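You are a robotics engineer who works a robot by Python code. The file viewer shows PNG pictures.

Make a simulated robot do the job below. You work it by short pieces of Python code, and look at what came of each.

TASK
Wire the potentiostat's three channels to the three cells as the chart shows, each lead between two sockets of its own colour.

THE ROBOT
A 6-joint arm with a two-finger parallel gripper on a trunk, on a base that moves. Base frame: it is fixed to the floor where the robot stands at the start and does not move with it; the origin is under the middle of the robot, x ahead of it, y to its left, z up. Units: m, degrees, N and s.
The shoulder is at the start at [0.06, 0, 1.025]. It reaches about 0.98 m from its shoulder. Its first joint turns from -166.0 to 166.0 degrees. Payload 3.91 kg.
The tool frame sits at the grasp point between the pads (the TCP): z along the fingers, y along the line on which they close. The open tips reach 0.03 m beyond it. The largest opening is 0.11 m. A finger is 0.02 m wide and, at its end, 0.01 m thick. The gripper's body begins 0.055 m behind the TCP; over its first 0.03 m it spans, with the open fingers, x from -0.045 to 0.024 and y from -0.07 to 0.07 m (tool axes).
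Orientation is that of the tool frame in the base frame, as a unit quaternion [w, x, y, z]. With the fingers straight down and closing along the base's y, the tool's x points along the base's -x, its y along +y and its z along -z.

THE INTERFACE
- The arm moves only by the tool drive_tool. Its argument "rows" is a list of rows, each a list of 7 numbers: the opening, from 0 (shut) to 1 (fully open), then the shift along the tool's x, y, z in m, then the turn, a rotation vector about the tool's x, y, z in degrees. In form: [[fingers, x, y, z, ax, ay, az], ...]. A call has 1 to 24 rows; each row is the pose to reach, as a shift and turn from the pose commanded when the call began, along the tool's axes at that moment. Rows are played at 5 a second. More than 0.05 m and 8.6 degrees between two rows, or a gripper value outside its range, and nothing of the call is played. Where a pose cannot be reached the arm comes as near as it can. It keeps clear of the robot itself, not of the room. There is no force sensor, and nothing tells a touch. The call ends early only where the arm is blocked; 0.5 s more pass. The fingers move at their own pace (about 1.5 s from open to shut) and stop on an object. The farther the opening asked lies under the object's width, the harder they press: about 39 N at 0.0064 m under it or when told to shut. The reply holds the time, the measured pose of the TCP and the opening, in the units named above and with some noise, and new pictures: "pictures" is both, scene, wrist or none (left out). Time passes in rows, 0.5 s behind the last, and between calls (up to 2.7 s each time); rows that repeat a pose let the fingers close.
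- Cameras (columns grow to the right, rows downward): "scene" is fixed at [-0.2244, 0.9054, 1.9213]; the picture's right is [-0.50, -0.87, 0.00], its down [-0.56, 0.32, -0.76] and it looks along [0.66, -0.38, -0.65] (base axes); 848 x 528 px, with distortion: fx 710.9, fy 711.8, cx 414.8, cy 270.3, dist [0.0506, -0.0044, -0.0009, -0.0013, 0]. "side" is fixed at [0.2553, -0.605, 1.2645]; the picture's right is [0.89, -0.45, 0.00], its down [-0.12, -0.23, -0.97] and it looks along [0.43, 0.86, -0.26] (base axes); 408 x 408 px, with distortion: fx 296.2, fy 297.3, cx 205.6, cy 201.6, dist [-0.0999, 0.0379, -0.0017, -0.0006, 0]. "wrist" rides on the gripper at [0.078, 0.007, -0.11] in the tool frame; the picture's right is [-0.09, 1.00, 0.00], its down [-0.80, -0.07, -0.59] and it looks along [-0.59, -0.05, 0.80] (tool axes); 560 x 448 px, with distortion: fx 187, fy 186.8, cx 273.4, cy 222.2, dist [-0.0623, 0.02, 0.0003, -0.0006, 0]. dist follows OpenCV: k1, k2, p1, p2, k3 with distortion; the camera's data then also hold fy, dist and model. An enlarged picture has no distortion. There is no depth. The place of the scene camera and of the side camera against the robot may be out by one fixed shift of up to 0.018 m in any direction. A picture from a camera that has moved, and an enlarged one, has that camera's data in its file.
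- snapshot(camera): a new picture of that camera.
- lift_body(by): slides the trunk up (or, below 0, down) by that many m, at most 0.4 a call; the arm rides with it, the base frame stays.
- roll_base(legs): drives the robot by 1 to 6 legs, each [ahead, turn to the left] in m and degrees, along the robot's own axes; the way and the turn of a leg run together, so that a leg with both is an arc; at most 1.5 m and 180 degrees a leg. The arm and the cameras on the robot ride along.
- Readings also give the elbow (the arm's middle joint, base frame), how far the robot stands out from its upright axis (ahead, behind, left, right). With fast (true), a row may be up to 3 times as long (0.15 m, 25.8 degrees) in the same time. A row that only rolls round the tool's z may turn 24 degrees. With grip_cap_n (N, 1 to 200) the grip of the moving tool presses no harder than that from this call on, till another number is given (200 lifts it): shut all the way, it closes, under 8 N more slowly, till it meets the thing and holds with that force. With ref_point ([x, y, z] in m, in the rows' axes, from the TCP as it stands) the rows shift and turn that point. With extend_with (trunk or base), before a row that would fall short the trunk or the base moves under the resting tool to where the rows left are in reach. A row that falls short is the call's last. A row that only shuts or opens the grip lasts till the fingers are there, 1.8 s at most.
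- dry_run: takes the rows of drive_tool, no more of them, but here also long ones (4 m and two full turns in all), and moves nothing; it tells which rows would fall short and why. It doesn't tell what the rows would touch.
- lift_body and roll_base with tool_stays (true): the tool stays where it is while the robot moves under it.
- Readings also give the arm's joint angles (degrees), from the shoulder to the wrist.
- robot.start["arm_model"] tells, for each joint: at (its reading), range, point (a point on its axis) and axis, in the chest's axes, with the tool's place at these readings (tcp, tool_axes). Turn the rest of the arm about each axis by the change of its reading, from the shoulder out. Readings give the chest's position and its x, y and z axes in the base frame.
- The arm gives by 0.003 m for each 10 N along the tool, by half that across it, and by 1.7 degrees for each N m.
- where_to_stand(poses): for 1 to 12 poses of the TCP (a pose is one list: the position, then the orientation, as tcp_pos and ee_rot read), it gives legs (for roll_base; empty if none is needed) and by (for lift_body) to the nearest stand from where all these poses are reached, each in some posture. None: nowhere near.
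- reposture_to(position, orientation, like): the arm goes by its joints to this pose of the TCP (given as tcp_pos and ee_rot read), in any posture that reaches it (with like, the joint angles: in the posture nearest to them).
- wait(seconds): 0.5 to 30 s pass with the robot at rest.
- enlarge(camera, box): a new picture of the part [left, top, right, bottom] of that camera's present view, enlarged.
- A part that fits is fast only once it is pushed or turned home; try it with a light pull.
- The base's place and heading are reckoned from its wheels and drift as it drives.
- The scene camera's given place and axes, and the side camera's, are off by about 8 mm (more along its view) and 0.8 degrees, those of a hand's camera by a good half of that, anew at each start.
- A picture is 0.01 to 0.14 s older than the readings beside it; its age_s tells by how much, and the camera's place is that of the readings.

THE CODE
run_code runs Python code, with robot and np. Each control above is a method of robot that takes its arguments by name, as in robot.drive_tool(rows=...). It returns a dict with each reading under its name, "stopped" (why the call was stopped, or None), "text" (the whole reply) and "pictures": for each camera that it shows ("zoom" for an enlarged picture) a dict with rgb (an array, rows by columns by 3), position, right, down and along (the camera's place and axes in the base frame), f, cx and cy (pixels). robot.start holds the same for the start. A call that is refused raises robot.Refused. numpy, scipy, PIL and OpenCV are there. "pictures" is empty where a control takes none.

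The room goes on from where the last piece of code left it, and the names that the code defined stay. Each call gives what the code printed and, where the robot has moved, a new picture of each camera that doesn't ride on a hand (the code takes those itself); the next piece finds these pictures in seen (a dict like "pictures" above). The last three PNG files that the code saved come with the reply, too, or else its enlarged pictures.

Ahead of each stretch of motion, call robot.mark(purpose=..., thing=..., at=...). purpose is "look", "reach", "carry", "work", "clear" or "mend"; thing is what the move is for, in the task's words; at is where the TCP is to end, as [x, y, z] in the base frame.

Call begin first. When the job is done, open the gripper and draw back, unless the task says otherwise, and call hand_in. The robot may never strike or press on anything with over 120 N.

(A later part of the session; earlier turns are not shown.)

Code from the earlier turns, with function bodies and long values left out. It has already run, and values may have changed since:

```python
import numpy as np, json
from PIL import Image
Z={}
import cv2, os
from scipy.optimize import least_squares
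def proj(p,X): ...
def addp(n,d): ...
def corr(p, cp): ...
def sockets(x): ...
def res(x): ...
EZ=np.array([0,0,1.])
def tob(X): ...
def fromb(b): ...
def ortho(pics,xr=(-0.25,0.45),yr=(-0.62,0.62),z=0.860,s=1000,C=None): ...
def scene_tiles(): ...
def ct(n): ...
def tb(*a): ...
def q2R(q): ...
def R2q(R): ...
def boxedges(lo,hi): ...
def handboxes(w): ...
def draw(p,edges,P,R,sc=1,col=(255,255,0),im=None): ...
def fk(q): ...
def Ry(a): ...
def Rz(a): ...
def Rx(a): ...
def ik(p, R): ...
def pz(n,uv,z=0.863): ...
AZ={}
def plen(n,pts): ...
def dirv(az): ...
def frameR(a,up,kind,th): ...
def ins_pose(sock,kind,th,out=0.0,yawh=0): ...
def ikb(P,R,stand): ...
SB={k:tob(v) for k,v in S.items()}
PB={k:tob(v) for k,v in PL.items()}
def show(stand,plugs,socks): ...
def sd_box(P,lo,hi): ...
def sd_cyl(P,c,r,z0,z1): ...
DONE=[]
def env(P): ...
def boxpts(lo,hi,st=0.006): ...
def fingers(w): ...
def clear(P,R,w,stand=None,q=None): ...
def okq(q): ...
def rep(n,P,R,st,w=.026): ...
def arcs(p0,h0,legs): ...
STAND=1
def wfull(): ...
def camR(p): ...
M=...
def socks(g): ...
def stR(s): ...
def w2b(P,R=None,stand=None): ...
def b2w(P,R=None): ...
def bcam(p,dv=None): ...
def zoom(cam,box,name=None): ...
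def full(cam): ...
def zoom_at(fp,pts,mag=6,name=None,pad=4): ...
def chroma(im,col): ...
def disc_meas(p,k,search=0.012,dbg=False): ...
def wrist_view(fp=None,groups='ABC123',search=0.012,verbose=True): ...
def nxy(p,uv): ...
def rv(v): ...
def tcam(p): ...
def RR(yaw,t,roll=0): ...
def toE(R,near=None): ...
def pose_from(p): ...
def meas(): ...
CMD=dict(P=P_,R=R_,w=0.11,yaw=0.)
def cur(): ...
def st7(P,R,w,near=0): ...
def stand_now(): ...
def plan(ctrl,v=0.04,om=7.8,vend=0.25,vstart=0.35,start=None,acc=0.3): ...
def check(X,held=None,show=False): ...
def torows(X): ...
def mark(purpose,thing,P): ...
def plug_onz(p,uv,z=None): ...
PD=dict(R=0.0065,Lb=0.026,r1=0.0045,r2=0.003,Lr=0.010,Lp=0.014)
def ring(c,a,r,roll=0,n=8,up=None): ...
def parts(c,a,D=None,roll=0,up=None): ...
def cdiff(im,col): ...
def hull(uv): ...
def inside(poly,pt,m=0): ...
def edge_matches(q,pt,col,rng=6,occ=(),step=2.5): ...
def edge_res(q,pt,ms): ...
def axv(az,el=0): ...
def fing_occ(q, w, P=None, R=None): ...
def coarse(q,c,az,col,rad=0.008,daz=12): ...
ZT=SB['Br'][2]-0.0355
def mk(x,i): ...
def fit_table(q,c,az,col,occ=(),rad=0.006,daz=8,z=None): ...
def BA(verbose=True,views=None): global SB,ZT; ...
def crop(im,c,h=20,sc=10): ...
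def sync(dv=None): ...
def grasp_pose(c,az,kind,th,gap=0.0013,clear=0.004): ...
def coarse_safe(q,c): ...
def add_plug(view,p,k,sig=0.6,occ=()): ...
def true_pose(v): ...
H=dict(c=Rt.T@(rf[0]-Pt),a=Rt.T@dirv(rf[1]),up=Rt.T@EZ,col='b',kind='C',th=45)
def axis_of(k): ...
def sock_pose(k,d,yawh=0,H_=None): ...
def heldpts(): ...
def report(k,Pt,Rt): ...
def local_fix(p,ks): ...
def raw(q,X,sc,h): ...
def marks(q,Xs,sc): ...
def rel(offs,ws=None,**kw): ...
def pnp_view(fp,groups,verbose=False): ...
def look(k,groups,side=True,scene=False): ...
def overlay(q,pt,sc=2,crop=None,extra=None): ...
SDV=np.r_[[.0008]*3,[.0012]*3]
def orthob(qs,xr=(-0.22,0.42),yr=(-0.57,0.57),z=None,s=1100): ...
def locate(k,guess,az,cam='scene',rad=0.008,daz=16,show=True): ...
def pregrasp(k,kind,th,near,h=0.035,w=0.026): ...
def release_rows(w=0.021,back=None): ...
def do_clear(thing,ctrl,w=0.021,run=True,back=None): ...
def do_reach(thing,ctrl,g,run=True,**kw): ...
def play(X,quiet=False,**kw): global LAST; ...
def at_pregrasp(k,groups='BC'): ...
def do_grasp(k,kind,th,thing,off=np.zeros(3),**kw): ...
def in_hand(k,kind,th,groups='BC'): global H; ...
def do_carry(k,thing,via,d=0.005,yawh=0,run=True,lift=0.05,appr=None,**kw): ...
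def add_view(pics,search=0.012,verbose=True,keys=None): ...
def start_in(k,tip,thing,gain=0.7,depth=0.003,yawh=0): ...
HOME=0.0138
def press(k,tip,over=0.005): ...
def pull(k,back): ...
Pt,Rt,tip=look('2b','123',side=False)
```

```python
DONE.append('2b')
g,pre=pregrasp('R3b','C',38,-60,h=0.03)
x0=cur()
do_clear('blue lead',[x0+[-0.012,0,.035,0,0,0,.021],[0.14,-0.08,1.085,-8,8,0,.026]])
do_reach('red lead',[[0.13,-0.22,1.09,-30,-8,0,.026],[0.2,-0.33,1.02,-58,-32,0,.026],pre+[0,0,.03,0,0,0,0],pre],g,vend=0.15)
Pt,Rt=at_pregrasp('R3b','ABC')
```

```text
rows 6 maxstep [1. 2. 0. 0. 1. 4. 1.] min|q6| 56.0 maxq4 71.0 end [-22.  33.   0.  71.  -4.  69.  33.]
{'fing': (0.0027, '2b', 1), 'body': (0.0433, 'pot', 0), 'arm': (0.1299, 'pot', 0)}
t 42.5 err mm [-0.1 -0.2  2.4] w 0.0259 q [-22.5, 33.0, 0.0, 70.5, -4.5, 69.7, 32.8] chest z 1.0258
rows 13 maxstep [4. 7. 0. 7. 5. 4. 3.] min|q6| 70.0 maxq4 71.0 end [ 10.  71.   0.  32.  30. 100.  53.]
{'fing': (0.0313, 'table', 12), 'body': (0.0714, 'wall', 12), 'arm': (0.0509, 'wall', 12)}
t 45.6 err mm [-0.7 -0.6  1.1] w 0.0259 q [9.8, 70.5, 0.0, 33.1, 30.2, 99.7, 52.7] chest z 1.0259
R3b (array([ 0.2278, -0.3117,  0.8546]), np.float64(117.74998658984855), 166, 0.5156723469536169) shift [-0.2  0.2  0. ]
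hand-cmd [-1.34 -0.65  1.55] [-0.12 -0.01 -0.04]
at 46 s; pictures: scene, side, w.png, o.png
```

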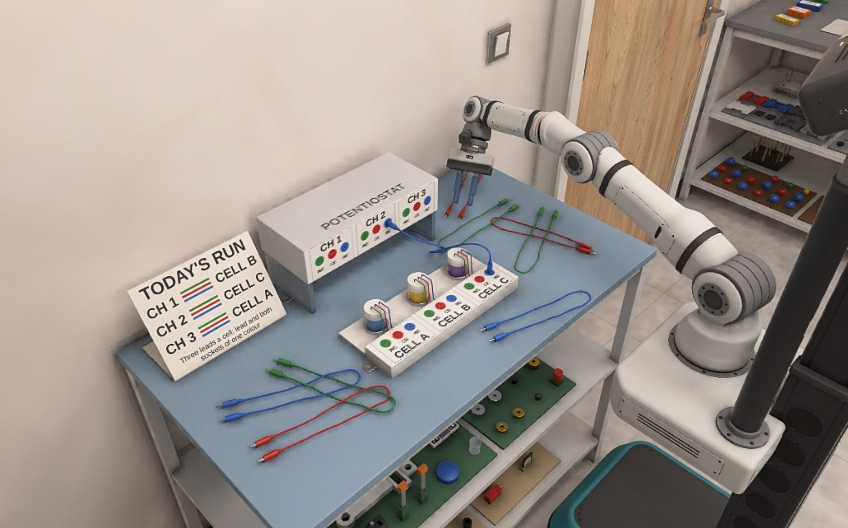

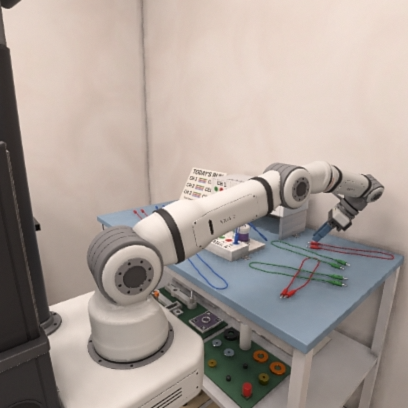

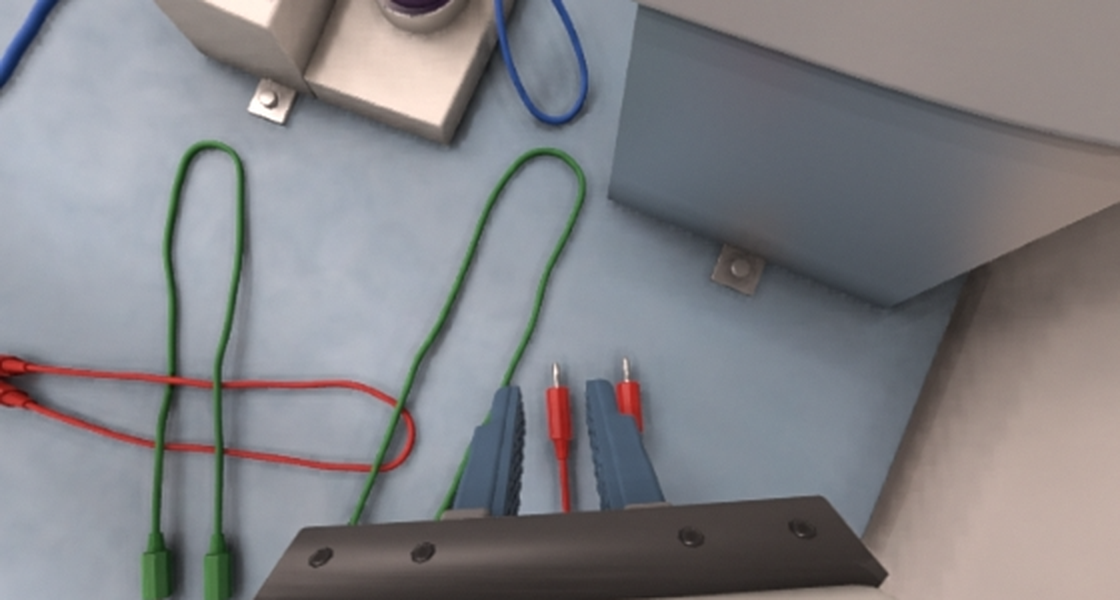

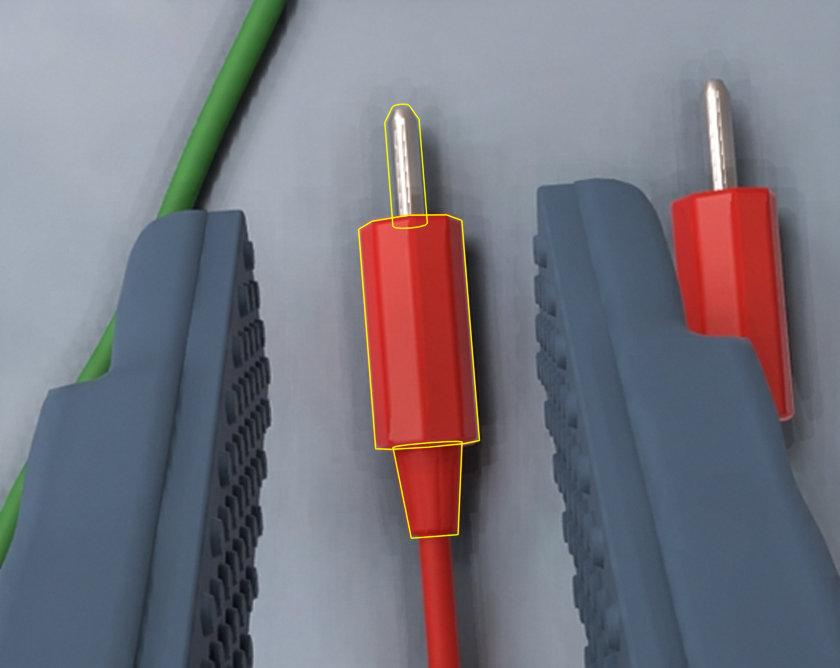

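```python
def pnp_view(fp,groups,verbose=False,refs=()):
    v=wrist_view(fp,groups,0.006,verbose)
    if v is None: v=dict(cam='wrist',stand=STAND,pos=np.array(fp['position']),R=camR(fp),ms={},dv=np.zeros(6))
    ks=list(v['ms']); W=[SB[k] for k in ks]; xy=[v['ms'][k]['xy'] for k in ks]; sg=[v['ms'][k]['sig'] for k in ks]; sw=[0.00004]*len(ks)
    qf=bcam(fp)
    for k in refs:
        if (PB[k]-qf['position'])@qf['along']<0.05: continue
        uv=proj(qf,PB[k])
        if not(15<uv[0]<545 and 15<uv[1]<300): continue
        p=zoom_at(fp,[PB[k]]); q=bcam(p); P_,R_=w2b(*pose_from(fp))
        try: r=fit_table(q,PB[k],AZ[k],k[0].lower(),occ=fing_occ(q,max(CMD['w'],.0105),P_,R_),rad=0.003,daz=0)
        except Exception: r=None
        if r is None or r[2]<40 or r[3]>0.9: continue
        ks.append(k);W.append(PB[k]);xy.append(nxy(p,proj(q,r[0])));sg.append(0.7/p['f']);sw.append(0.0002)
    if ks:
        p=dict(cam='wrist',stand=v['stand'],position=v['pos'],right=v['R'][:,0],down=v['R'][:,1],along=v['R'][:,2]); W,xy,sg,sw=map(np.array,(W,xy,sg,sw))
        def f(dv):
            q=bcam(p,dv); c=(W-q['position'])@camR(q); return np.r_[((c[:,:2]/c[:,2:]-xy)/np.hypot(sg,sw/c[:,2])[:,None]).ravel(),dv/SDV]
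        s=least_squares(f,np.zeros(6),x_scale=1e-3,loss='soft_l1',f_scale=2); v['dv']=s.x
        print('pnp',ks,'dv',(s.x*1e3).round(2),'res %.2f'%np.abs(s.fun[:-6]).max())
    return (*true_pose(v),v)
def at_pregrasp(k,groups='BC',refs=()):
    fp=full('wrist'); Pt,Rt,v=pnp_view(fp,groups,refs=refs); p=zoom_at(fp,[PB[k]]); q=bcam(p,v['dv'])
    r=fit_table(q,PB[k],AZ[k],k[0].lower(),occ=fing_occ(q,CMD['w'],Pt,Rt),rad=0.005,daz=8); print(k,r,'shift',((r[0]-PB[k])*1e3).round(1))
    print('hand-cmd',((Pt-cur()[:3])*1e3).round(2),(toE(Rt,CMD['yaw'])-cur()[3:6]).round(2))
    PB[k],AZ[k]=r[0],r[1]
    Image.fromarray(fp['rgb'][:300]).resize((1120,600),Image.LANCZOS).save('w.png'); Image.fromarray(overlay(q,parts(r[0],dirv(r[1])),1.5)).save('o.png')
    return Pt,Rt
def in_hand(k,kind,th,groups='BC',refs=()):
    global H
    fp=full('wrist'); Pt,Rt,v=pnp_view(fp,groups,refs=refs); p=zoom_at(fp,[PB[k]]); q=bcam(p,v['dv'])
    print('hand-cmd',((Pt-cur()[:3])*1e3).round(2),(toE(Rt,CMD['yaw'])-cur()[3:6]).round(2))
    r=fit_table(q,PB[k],AZ[k],k[0].lower(),occ=fing_occ(q,0.0105,Pt,Rt),rad=0.002,daz=0); print(r,'shift',((r[0]-PB[k])*1e3).round(2))
    a=Rt.T@dirv(r[1]); ay=a[1]; a[1]=0; a/=np.linalg.norm(a)
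    H=dict(c=Rt.T@(r[0]-Pt),a=a,up=Rt.T@EZ,col=k[0].lower(),kind=kind,th=th); print('H',(H['c']*1e3).round(2),H['a'],'ay',round(ay,4))
    Z['held0']=p
    Image.fromarray(overlay(tcam(p),parts(H['c'],H['a'],up=H['up']),2,330)).save('o.png'); return Pt,Rt
REF=['R3a','G3a','G3b','G2a','G2b']
for k in REF[1:]:
    old=PB[k].copy(); locate(k,PB[k],AZ[k],show=False,rad=0.004,daz=4); print(((PB[k]-old)*1e3).round(1))
Pt,Rt=at_pregrasp('R3b','',REF)
off=(Pt-cur()[:3])*0.6
g=do_grasp('R3b','C',38,'red lead',off=off)
Pt,Rt=in_hand('R3b','C',38,'',REF)
```

```text
G3a scene (array([ 0.1888, -0.4318,  0.8546]), np.float64(-92.84403728655494), 52, 0.2691218344186002)
[-0.2 -0.1  0. ]
G3b scene (array([ 0.1518, -0.4311,  0.8546]), np.float64(-88.84420324870139), 53, 0.39310595066070403)
[-0.1  0.   0. ]
G2a scene (array([ 0.0908, -0.4665,  0.8546]), np.float64(-66.50385362790293), 44, 0.3334085209790722)
[-0.1 -0.1  0. ]
G2b scene (array([ 0.0575, -0.4811,  0.8546]), np.float64(-66.52732669549486), 43, 0.47495386902583986)
[ 0.1 -0.2  0. ]
pnp ['G2a', 'G2b'] dv [-0.01  0.02  0.49  0.06  0.42 -0.1 ] res 1.22
R3b (array([ 0.2279, -0.3117,  0.8546]), np.float64(117.73401281300603), 169, 0.49050548316566056) shift [0.1 0.  0. ]
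hand-cmd [-1.32 -0.64  1.06] [-0.12 -0.01 -0.02]
t 47.5 err mm [ 0.3 -1.9  0.3] w 0.0096 q [9.8, 72.5, 0.0, 33.8, 30.0, 97.3, 51.3] chest z 1.0258
pnp ['R3a', 'G2a', 'G2b'] dv [ 0.88  0.13 -0.1  -0.02  0.77 -0.51] res 1.64
hand-cmd [-1.44 -0.77  0.61] [-0.5   0.1   0.08]
(array([ 0.2275, -0.3122,  0.8546]), np.float64(117.1199514851494), 63, 0.5749421110579098) shift [-0.41 -0.49  0.  ]
H [-1.72 -0.03 30.44] [0.789  0.     0.6143] ay 0.002
at 48 s; pictures: scene, side, w.png, o.png
```

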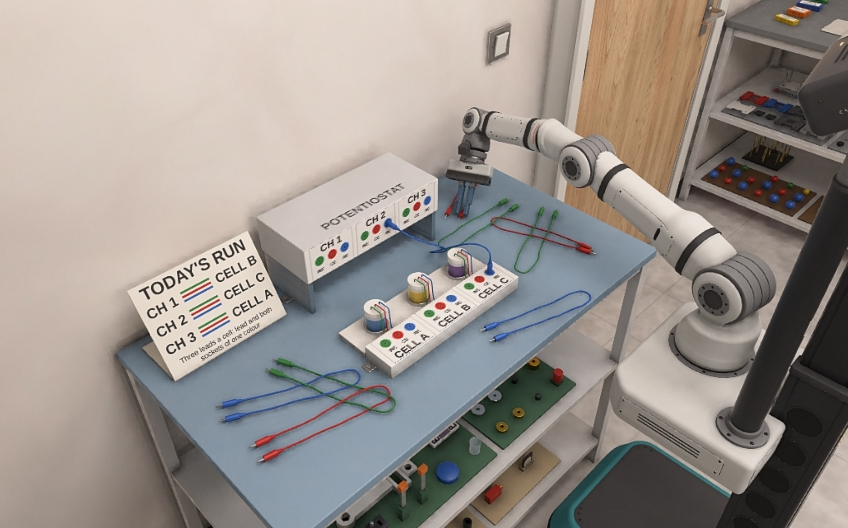

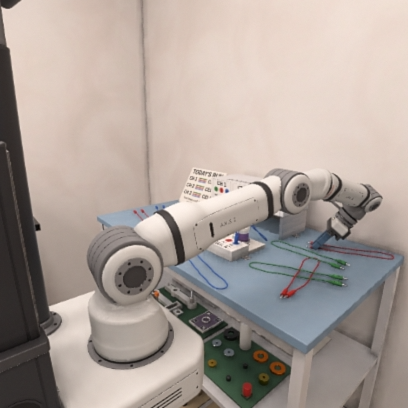

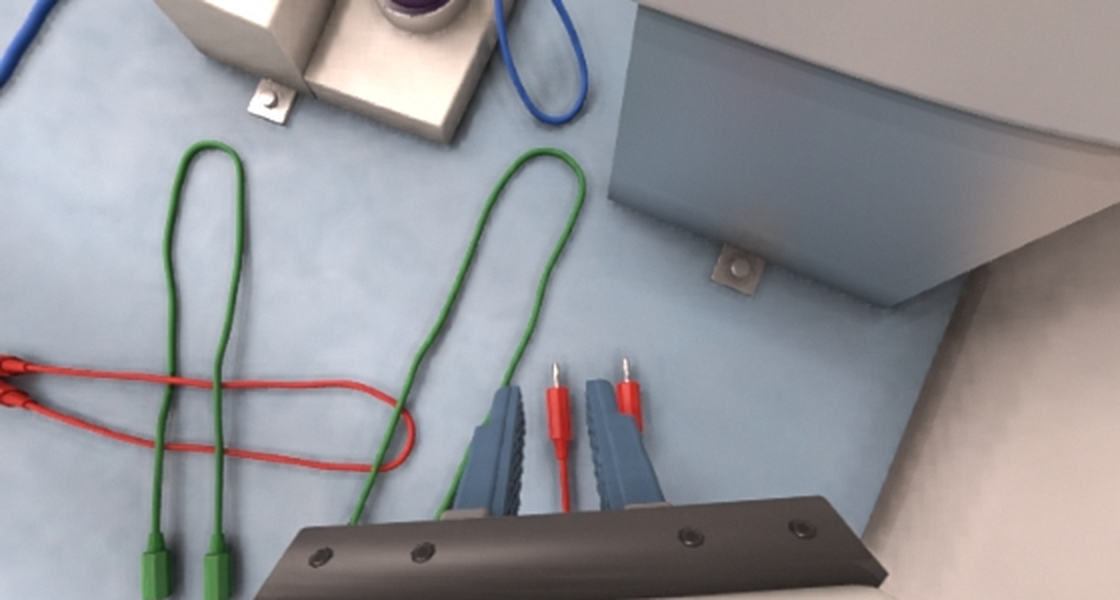

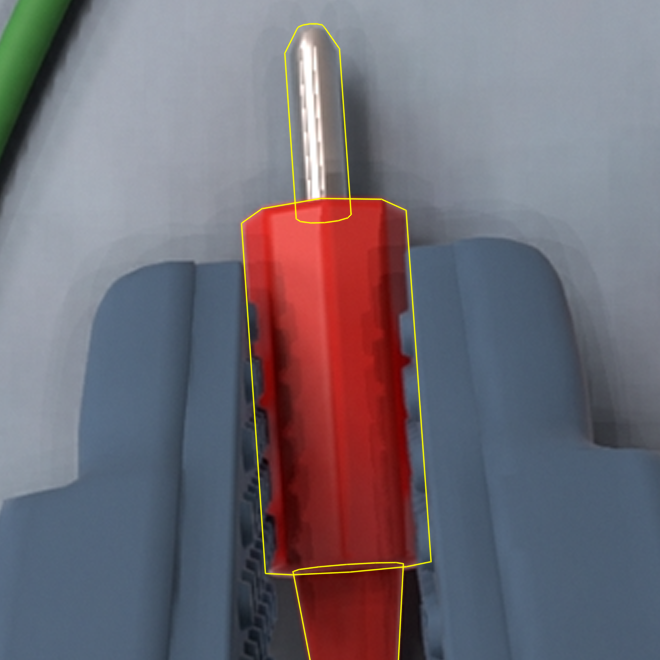

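```python
via=[[0.17,-0.30,1.04,-50,-15],[0.04,-0.2,1.08,-25,25],[-0.02,-0.125,1.04,-15,50]]
X=do_carry('Cr','red lead',via,d=0.006,yawh=-15,run=False)
X=do_carry('Cr','red lead',via,d=0.006,yawh=-15)
Pt,Rt,tip=look('Cr','ABC123')
print('hand-cmd',((Pt-cur()[:3])*1e3).round(2),(toE(Rt,CMD['yaw'])-cur()[3:6]).round(2))
b=zoom('side',[210,195,400,320]); Image.fromarray(cv2.resize(b['rgb'],None,fx=2,fy=2,interpolation=cv2.INTER_CUBIC)[100:700]).save('o2.png')
```

```text
rows 19 maxstep [ 6.  8.  0.  9. 19.  7. 21.] min|q6| 36.0 maxq4 134.0 end [ -41.   22.    0.  134. -103.   42.  150.]
{'fing': (0.0128, 'cell-0.1', 18), 'body': (0.0597, 'table', 0), 'arm': (0.0502, 'wall', 0), 'held': (0.006, 'block', 18)}
rows 19 maxstep [ 6.  8.  0.  9. 19.  7. 21.] min|q6| 36.0 maxq4 134.0 end [ -41.   22.    0.  134. -103.   42.  150.]
{'fing': (0.0128, 'cell-0.1', 18), 'body': (0.0597, 'table', 0), 'arm': (0.0502, 'wall', 0), 'held': (0.006, 'block', 18)}
t 51.7 err mm [ 0.9 -0.5  0.8] w 0.0096 q [-40.6, 21.4, 0.0, 134.2, -102.1, 42.1, 149.3] chest z 1.0258
pnp ['Bg', 'Br', 'Bb', 'Cg', 'Cr', '1g', '1r', '1b', '2g', '2r', '3g'] dv [-0.18 -0.51 -2.33  1.04 -0.69 -0.27] res 0.50
Cr tip-socket mm [-1.14  0.4   5.73] axis [-0.0041  0.0049 -1.    ]
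side shift px [0.44 0.21] 3
hand-cmd [-0.94  0.26 -0.14] [-0.18 -0.3   0.21]
at 52 s; pictures: scene, side, o.png, o2.png
```

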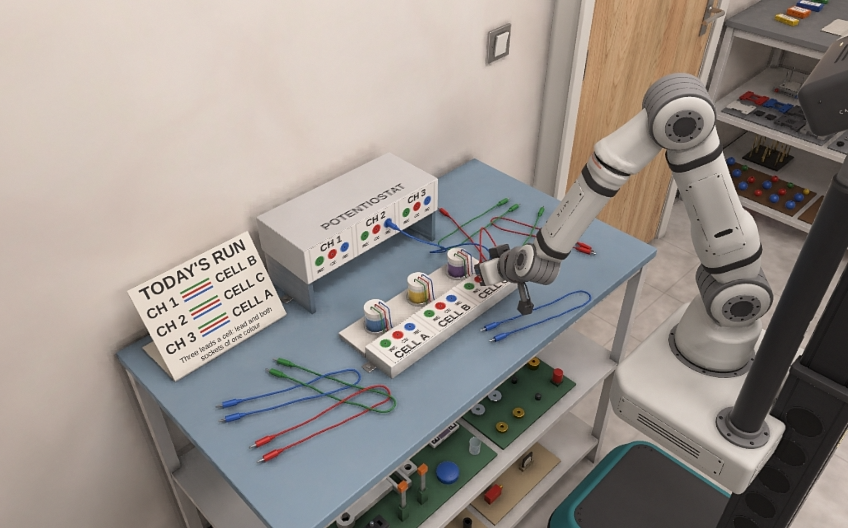

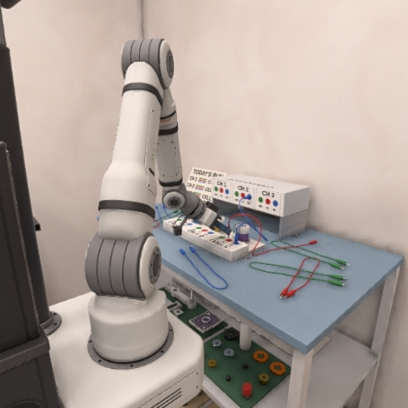

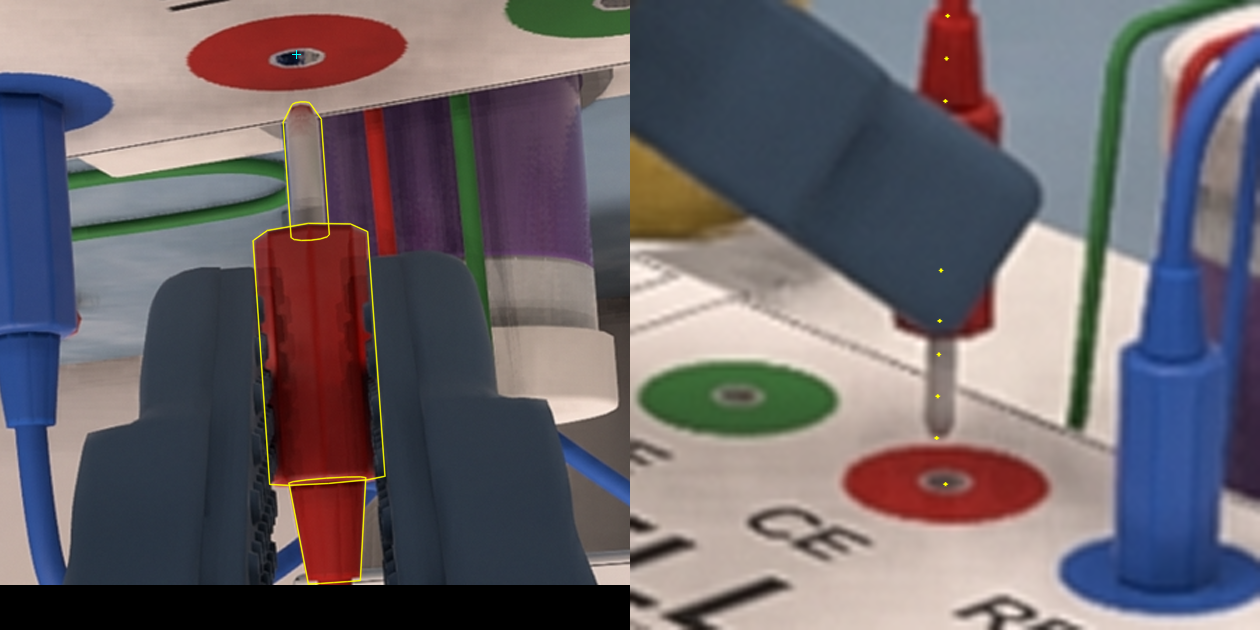

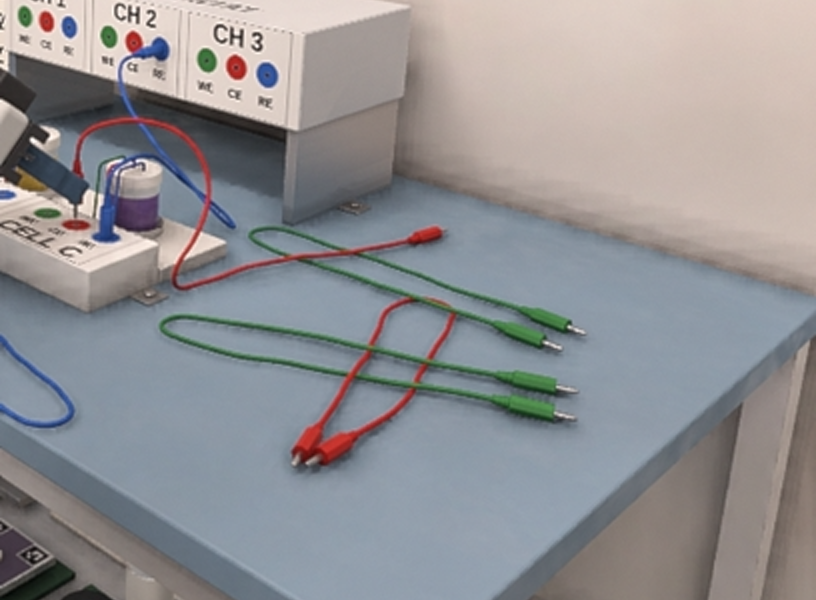

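```python
def hc(Pt,Rt): print('   hand-cmd',((Pt-cur()[:3])*1e3).round(2),(toE(Rt,CMD['yaw'])-cur()[3:6]).round(2)); return Pt-cur()[:3]
def quick(k,groups):
    fp=full('wrist'); Pt,Rt,v=pnp_view(fp,groups); tip=report(k,Pt,Rt); return Pt,Rt,tip
def seat(k,tip,thing,groups,gain=0.5,yawh=0,over=0.0055,pl=0.001,**kw):
    ax=axis_of(k)
    start_in(k,tip,thing,gain,yawh=yawh)
    Pt,Rt,tip=quick(k,groups); e=tip-SB[k]; d=e@ax; o0=hc(Pt,Rt)
    if d<0.0018 or np.linalg.norm(e-ax*d)>0.0008:
        print('NOT IN'); return look(k,groups,**kw)
    press(k,tip,over)
    Pt,Rt,tip=quick(k,groups); d=(tip-SB[k])@ax; o1=hc(Pt,Rt)
    if d<HOME-0.00035:
        print('NOT HOME'); return look(k,groups,**kw)
    pull(k,-(o1-o0)@ax+pl)
    Pt,Rt,tip=look(k,groups,**kw); hc(Pt,Rt)
    if (tip-SB[k])@ax>HOME-0.0004: DONE.append(k); print('SEATED',k)
    return Pt,Rt,tip
Pt,Rt,tip=seat('Cr',tip,'red lead','ABC123',gain=0.45,yawh=-15)
```

```text
t 52.6 err mm [ 1.1 -1.   2.7] w 0.0096 q [-40.6, 22.5, 0.0, 134.2, -103.3, 42.3, 151.0] chest z 1.0258
pnp ['Bg', 'Br', 'Bb', 'Cg', 'Cr', '1g', '1r', '1b'] dv [ 0.65 -0.77 -0.92  0.06 -0.56 -1.11] res 0.53
Cr tip-socket mm [-0.77  0.5  -1.3 ] axis [-0.0043  0.0058 -1.    ]
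   hand-cmd [-1.07  0.51  1.57] [-0.21 -0.33  0.25]
NOT IN
pnp ['Bg', 'Br', 'Bb', 'Cg', 'Cr', '1g', '1r', '1b'] dv [ 0.65 -0.77 -0.92  0.07 -0.56 -1.1 ] res 0.55
Cr tip-socket mm [-0.77  0.5  -1.31] axis [-0.0043  0.0058 -1.    ]
side shift px [0.4  0.21] 3
at 53 s; pictures: scene, side, o.png
```

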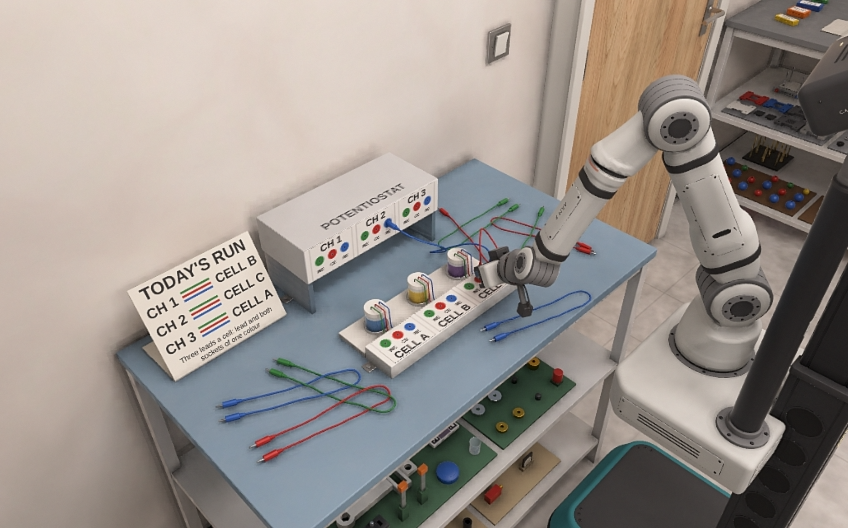

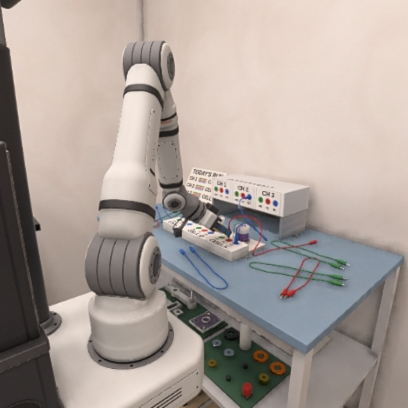

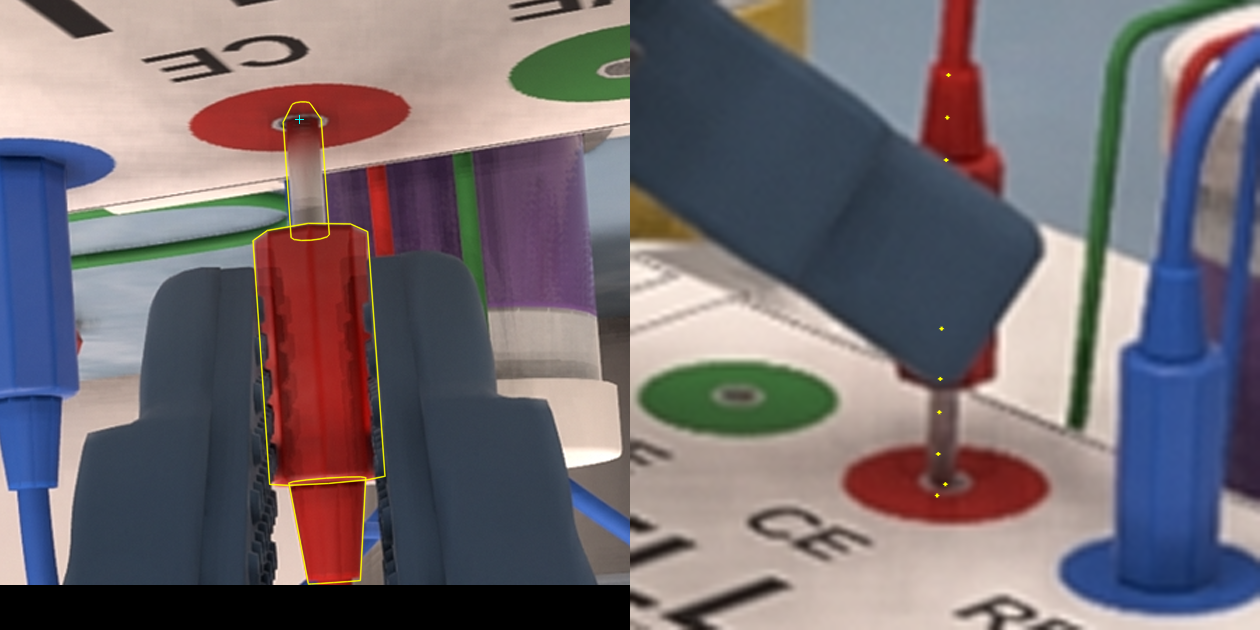

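```python
def press(k,tip,over=0.005,lat=np.zeros(3)):
    ax=axis_of(k); D=HOME-(tip-SB[k])@ax+over
    rel([np.array(lat)+ax*D*f for f in (0.12,0.35,0.62,0.87,1.0)])
press('Cr',tip,0.0042,lat=[0.0004,-0.0004,0])
Pt,Rt,tip=look('Cr','ABC123'); o1=hc(Pt,Rt)
```

```text
t 53.8 err mm [-0.4 -0.1  6.7] w 0.0096 q [-40.9, 24.9, 0.0, 134.5, -106.2, 44.0, 155.0] chest z 1.0259
pnp ['Bb', '1g', '1r', '1b'] dv [ 0.46 -0.97  0.22  1.66 -0.64 -0.53] res 0.43
Cr tip-socket mm [ -0.23   0.11 -13.69] axis [ 0.0131 -0.0008 -0.9999]
   hand-cmd [-1.68  0.86  5.41] [-0.33  0.74  0.16]
at 54 s; pictures: scene, side, o.png
```

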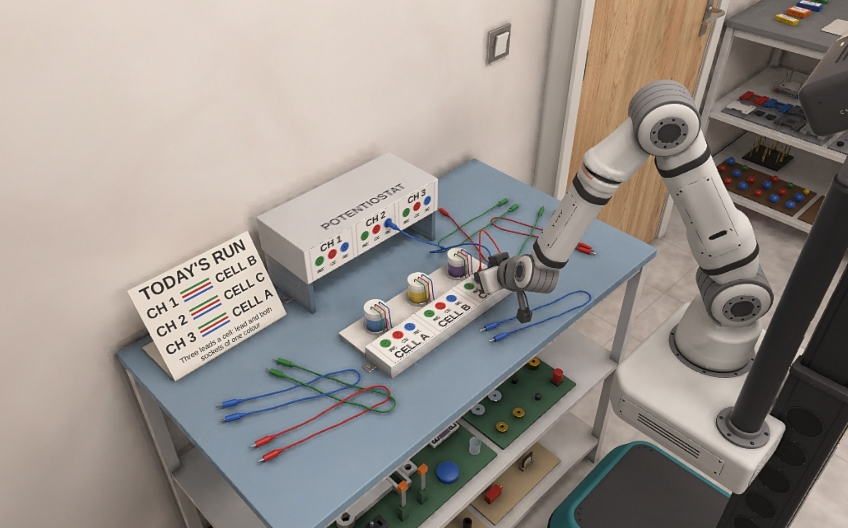

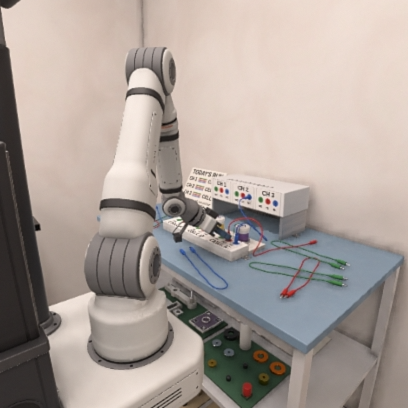

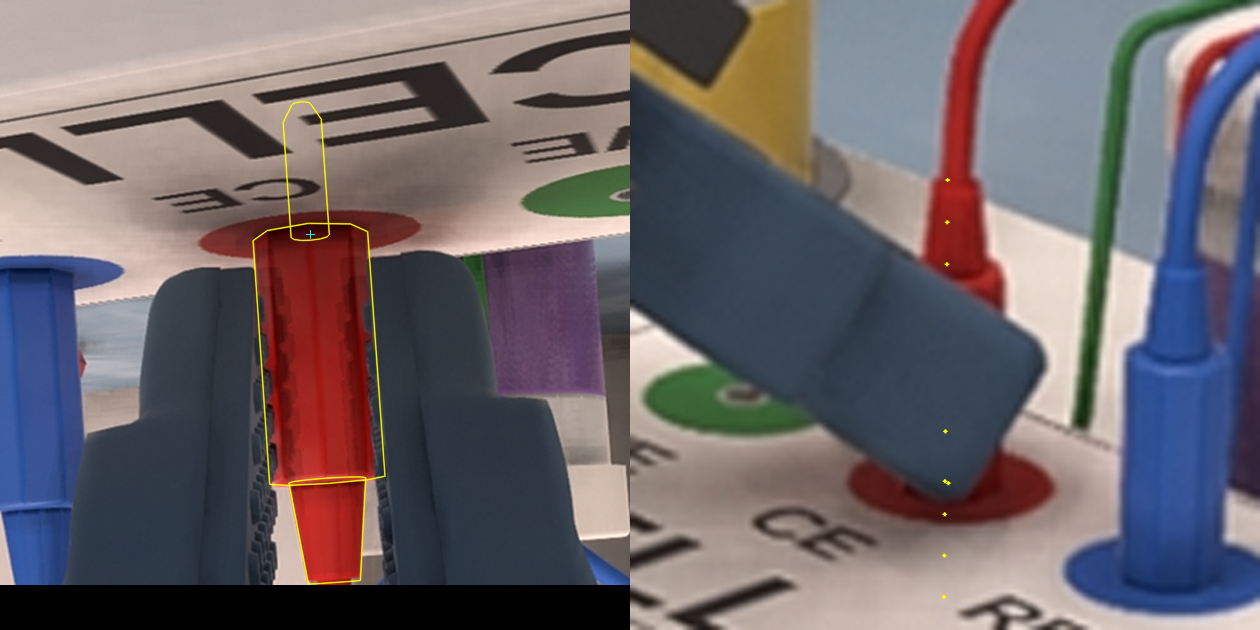

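```python
pull('Cr',0.0058)
Pt,Rt,tip=look('Cr','ABC123'); o1=hc(Pt,Rt)
def scene_map(xr,yr,s=2000,name='map.png'):
    fs=full('scene'); pts=[[x,y,ZT] for x in xr for y in yr]; qs=[bcam(zoom_at(fs,pts))]
    if s>=1000:
        xm,ym=np.mean(xr),np.mean(yr)
        for xa in ((xr[0],xm),(xm,xr[1])):
            for ya in ((yr[0],ym),(ym,yr[1])): qs.append(bcam(zoom_at(fs,[[x,y,ZT] for x in xa for y in ya])))
    Image.fromarray(orthob(qs,xr,yr,z=M['zp'],s=s)).save(name)
scene_map((-0.12,0.34),(-0.54,-0.1),1800)
```

```text
t 54.5 err mm [-0.2 -0.1  1.2] w 0.0096 q [-40.8, 24.6, 0.0, 134.4, -105.8, 43.5, 154.3] chest z 1.0247
pnp ['Bb', 'Cg', 'Cr', '1g', '1r', '1b'] dv [-1.07 -0.95  0.26  0.08 -0.75 -0.01] res 1.50
Cr tip-socket mm [ -0.09   0.18 -13.85] axis [ 0.0056  0.0017 -1.    ]
   hand-cmd [-1.23  0.78 -0.35] [-0.23  0.28  0.18]
at 55 s; pictures: scene, side, o.png, map.png
```

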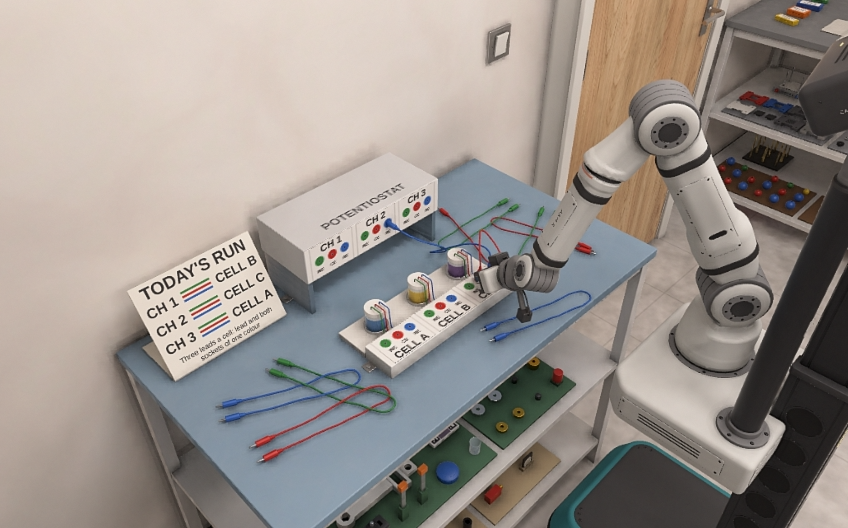

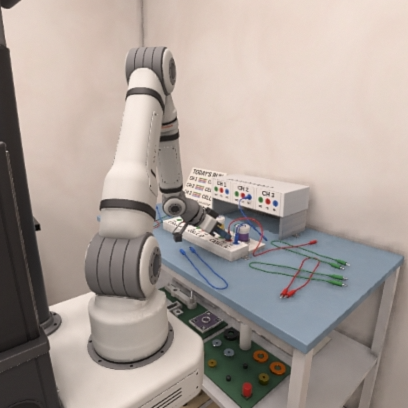

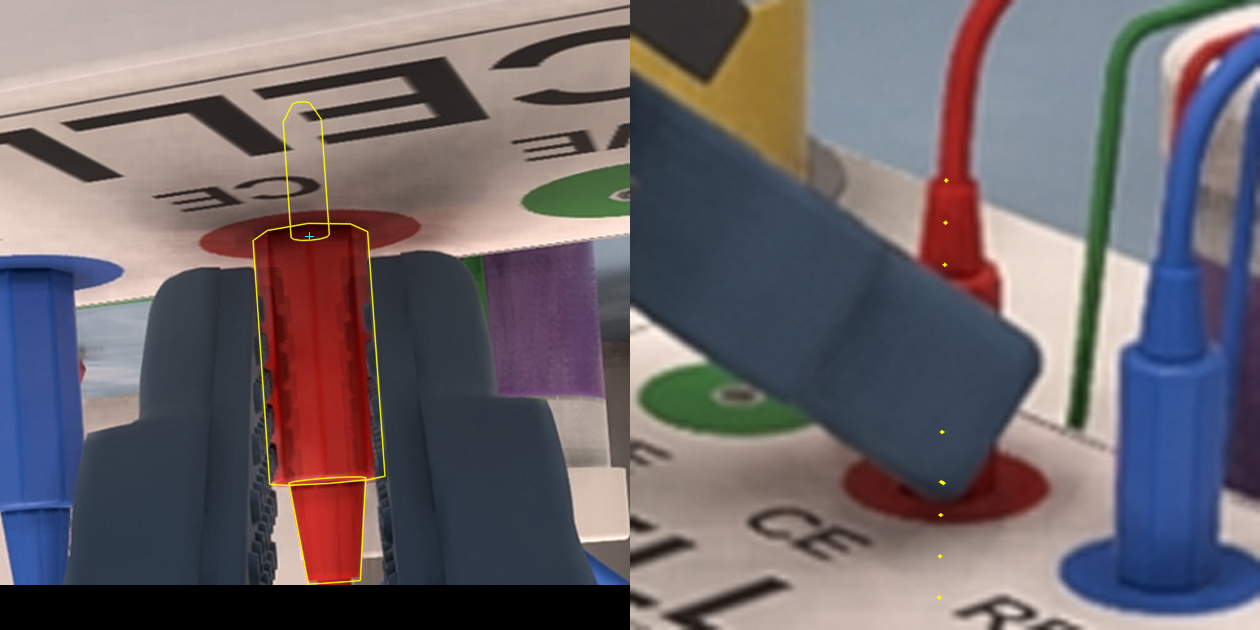

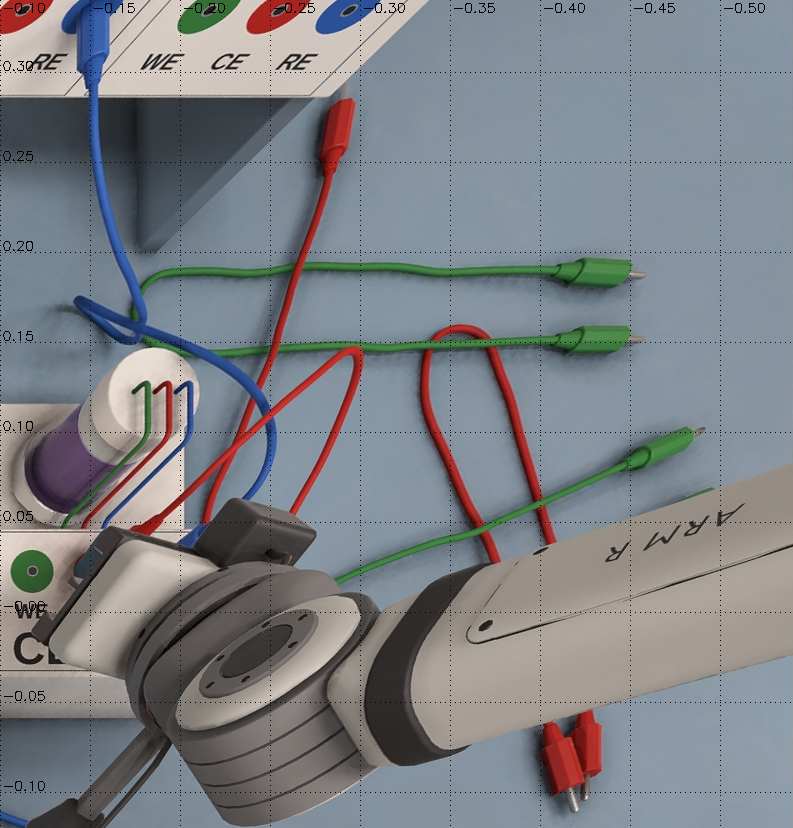

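```python
locate('R3a',(0.268,-0.287),-14,rad=0.005,daz=8)
g,pre=pregrasp('R3a','P',15,0,h=0.03)
print(clear(g[:3],RR(*g[3:6]),.026),g)
mark('work','red lead',cur()); rel([[0,0,0.0013]])
Pt,Rt,tip=quick('Cr','ABC123'); hc(Pt,Rt)
```

```text
R3a scene (array([ 0.2673, -0.2871,  0.8546]), np.float64(-11.162040829211724), 50, 0.5721898447966118)
{'fing': (0.0013, 'table'), 'body': (0.0119, 'pot')} [  0.2588  -0.2854   0.8815 -11.162   15.       0.       0.026 ]
t 54.8 err mm [-0.  -0.1  0. ] w 0.0096 q [-40.7, 24.5, 0.0, 134.4, -105.6, 43.2, 154.0] chest z 1.0247
pnp ['Bb', 'Cg', 'Cr', '1g', '1r', '1b'] dv [ 0.54 -0.52 -1.19 -0.72  0.48  0.01] res 2.07
Cr tip-socket mm [ -0.11   0.18 -13.85] axis [ 0.0009  0.0033 -1.    ]
   hand-cmd [-1.04  0.7  -1.53] [-0.21 -0.    0.2 ]
at 55 s; pictures: scene, side, loc.png
```

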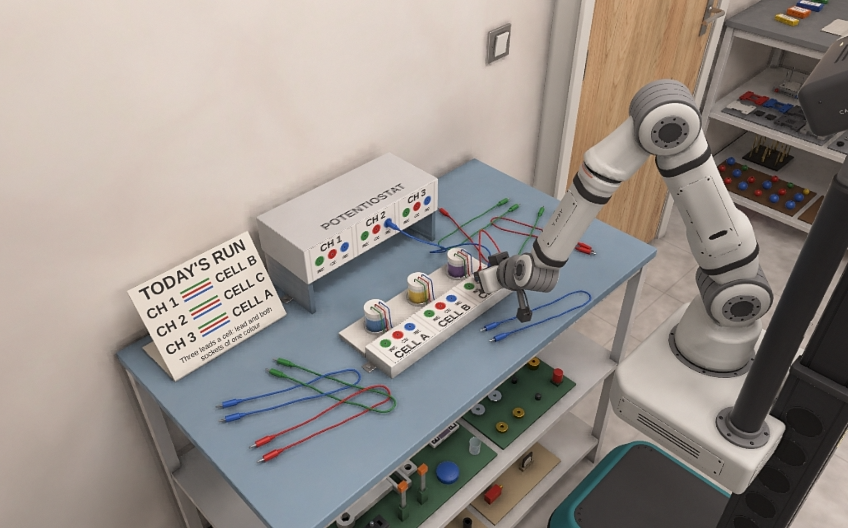

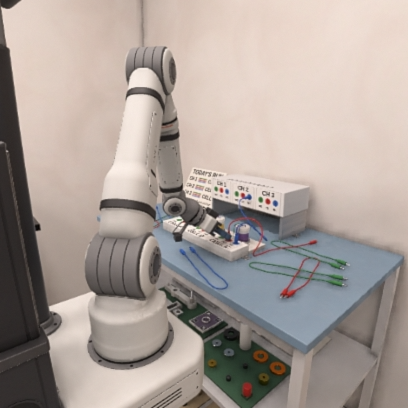

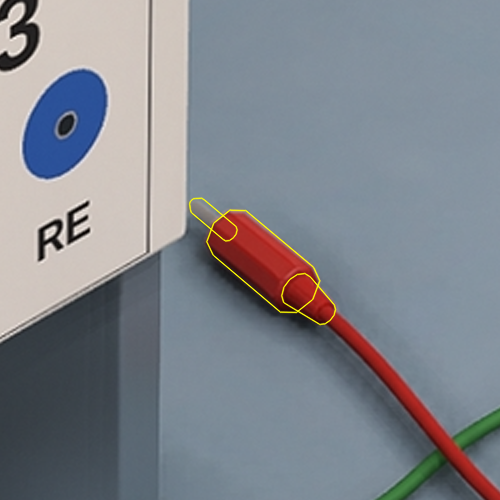

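```python
DONE.append('Cr')
x0=cur(); zt=RR(*x0[3:6])[:,2]
do_clear('red lead',[np.r_[x0[:3]-zt*0.04,x0[3],x0[4]-3,0,.021],[-0.075,-0.14,1.0,-14,26,0,.026]])
ctrl=[[-0.05,-0.2,1.09,-13,15,0,.026],[0.15,-0.32,1.09,-11,15,0,.026],pre+[-0.01,-0.012,.06,0,0,0,0],pre]
X=do_reach('red lead',ctrl,g,run=False,vend=0.15)
X=do_reach('red lead',ctrl,g,vend=0.15)
REF=['G3a','G3b','G2a','G2b']
Pt,Rt=at_pregrasp('R3a','',REF)
```

```text
rows 7 maxstep [ 2.  5.  0.  2. 19.  5. 21.] min|q6| 31.0 maxq4 136.0 end [-34.   5.   0. 131. -38.  32.  78.]
{'fing': (0.003, 'Cr', 1), 'body': (0.0467, 'table', 0), 'arm': (0.1291, 'table', 0)}
t 57.3 err mm [ 0.7  1.1 -1.2] w 0.0258 q [-34.0, 4.7, 0.0, 130.9, -38.4, 32.5, 79.9] chest z 1.0248
rows 15 maxstep [ 6.  6.  0.  6.  8.  4. 13.] min|q6| 32.0 maxq4 131.0 end [-3. 49.  0. 71. -5. 46. 18.]
{'fing': (0.0313, 'table', 14), 'body': (0.0119, 'pot', 14), 'arm': (0.0492, 'pot', 14)}
rows 15 maxstep [ 6.  6.  0.  6.  8.  4. 13.] min|q6| 32.0 maxq4 131.0 end [-3. 49.  0. 71. -5. 46. 18.]
{'fing': (0.0313, 'table', 14), 'body': (0.0119, 'pot', 14), 'arm': (0.0492, 'pot', 14)}
t 60.8 err mm [-1.2 -1.   0.7] w 0.0258 q [-3.1, 48.3, 0.0, 71.7, -5.4, 45.5, 18.6] chest z 1.0249
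pnp ['G3a', 'G3b'] dv [-0.24 -0.27  0.34 -0.29 -0.12  0.31] res 2.05
R3a (array([ 0.2672, -0.2876,  0.8546]), np.float64(-10.06217869952113), 172, 0.478408020112573) shift [-0.1 -0.5  0. ]
hand-cmd [-1.66 -1.68 -0.1 ] [-0.29 -0.07  0.16]
at 61 s; pictures: scene, side, w.png, o.png
```

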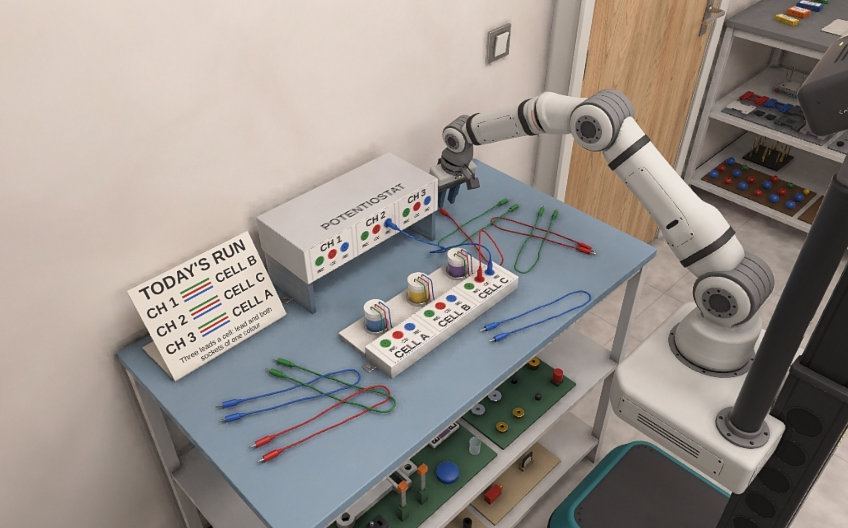

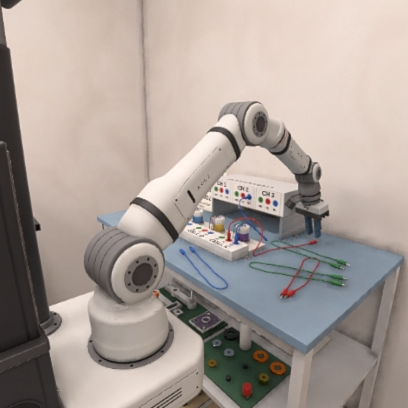

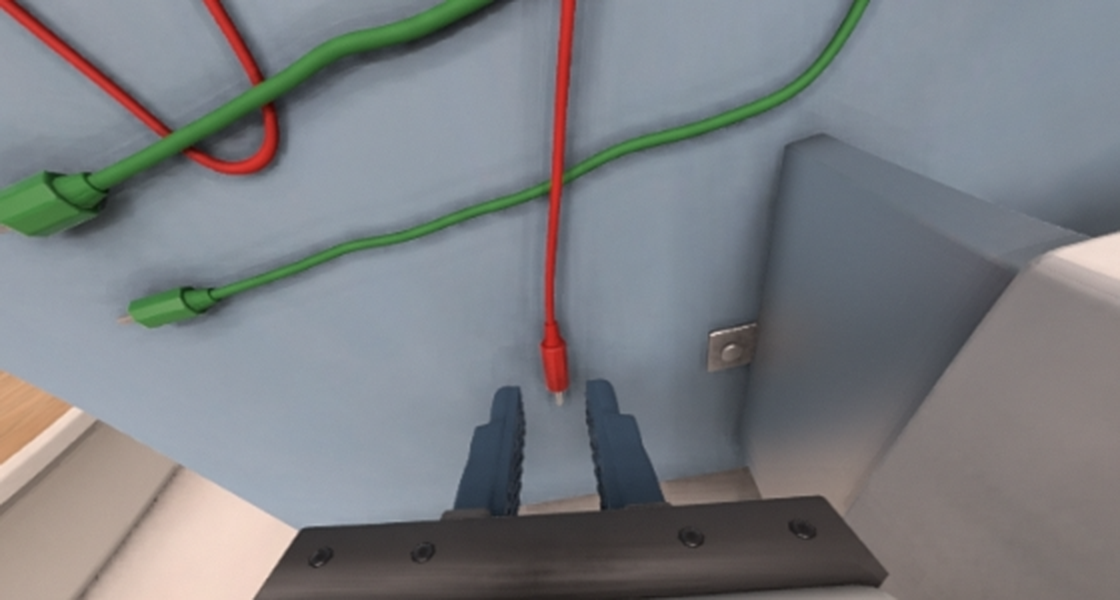

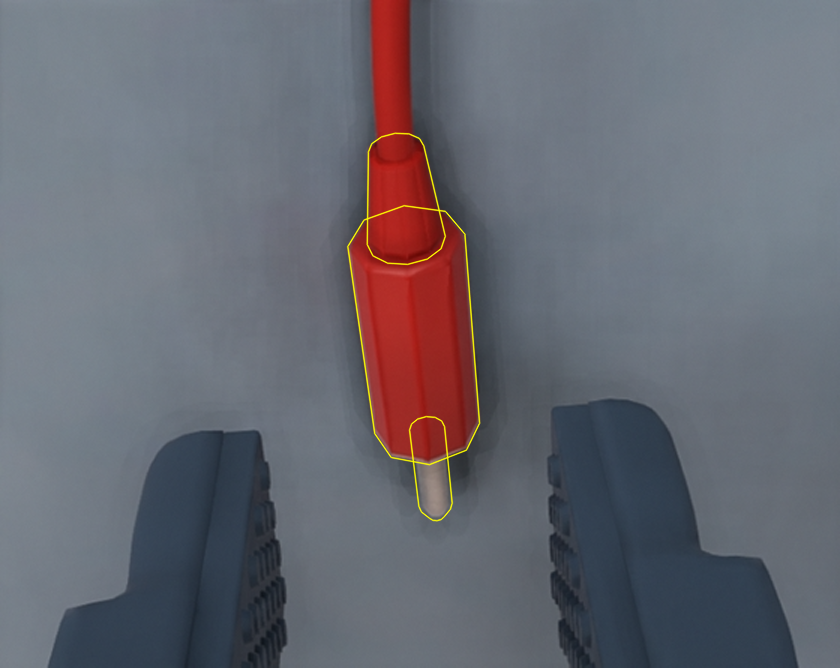

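```python
g=do_grasp('R3a','P',15,'red lead',off=(Pt-cur()[:3])*0.6)
Pt,Rt=in_hand('R3a','P',15,'',REF); os.replace('o.png','o0.png')
via=[[0.2,-0.31,1.03,-8,15],[0.11,-0.24,1.09,-4,15],[0.115,-0.03,1.075,0,15]]
X=do_carry('2r','red lead',via,d=0.005,run=False)
```

```text
t 62.6 err mm [-0.3 -0.3  0.8] w 0.0096 q [-3.0, 50.6, 0.0, 72.3, -5.3, 42.5, 17.8] chest z 1.0249
pnp ['G3a'] dv [-0.16 -1.09 -0.48  0.29 -0.21  0.31] res 0.31
hand-cmd [-1.48 -0.89  0.04] [-0.35 -0.01  0.12]
(array([ 0.2672, -0.2876,  0.8546]), np.float64(-10.068494792160717), 59, 0.5868286607319553) shift [0.   0.04 0.  ]
H [-1.83  0.   28.4 ] [-0.966   0.      0.2587] ay 0.0061
rows 17 maxstep [4. 5. 0. 4. 1. 2. 3.] min|q6| 42.0 maxq4 91.0 end [-29.  40.   0.  71.  -9.  56.  34.]
{'fing': (0.015, 'table', 0), 'body': (0.0125, 'pot', 0), 'arm': (0.039, 'pot', 0), 'held': (0.005, 'pot', 16)}
at 63 s; pictures: scene, side, o0.png
```

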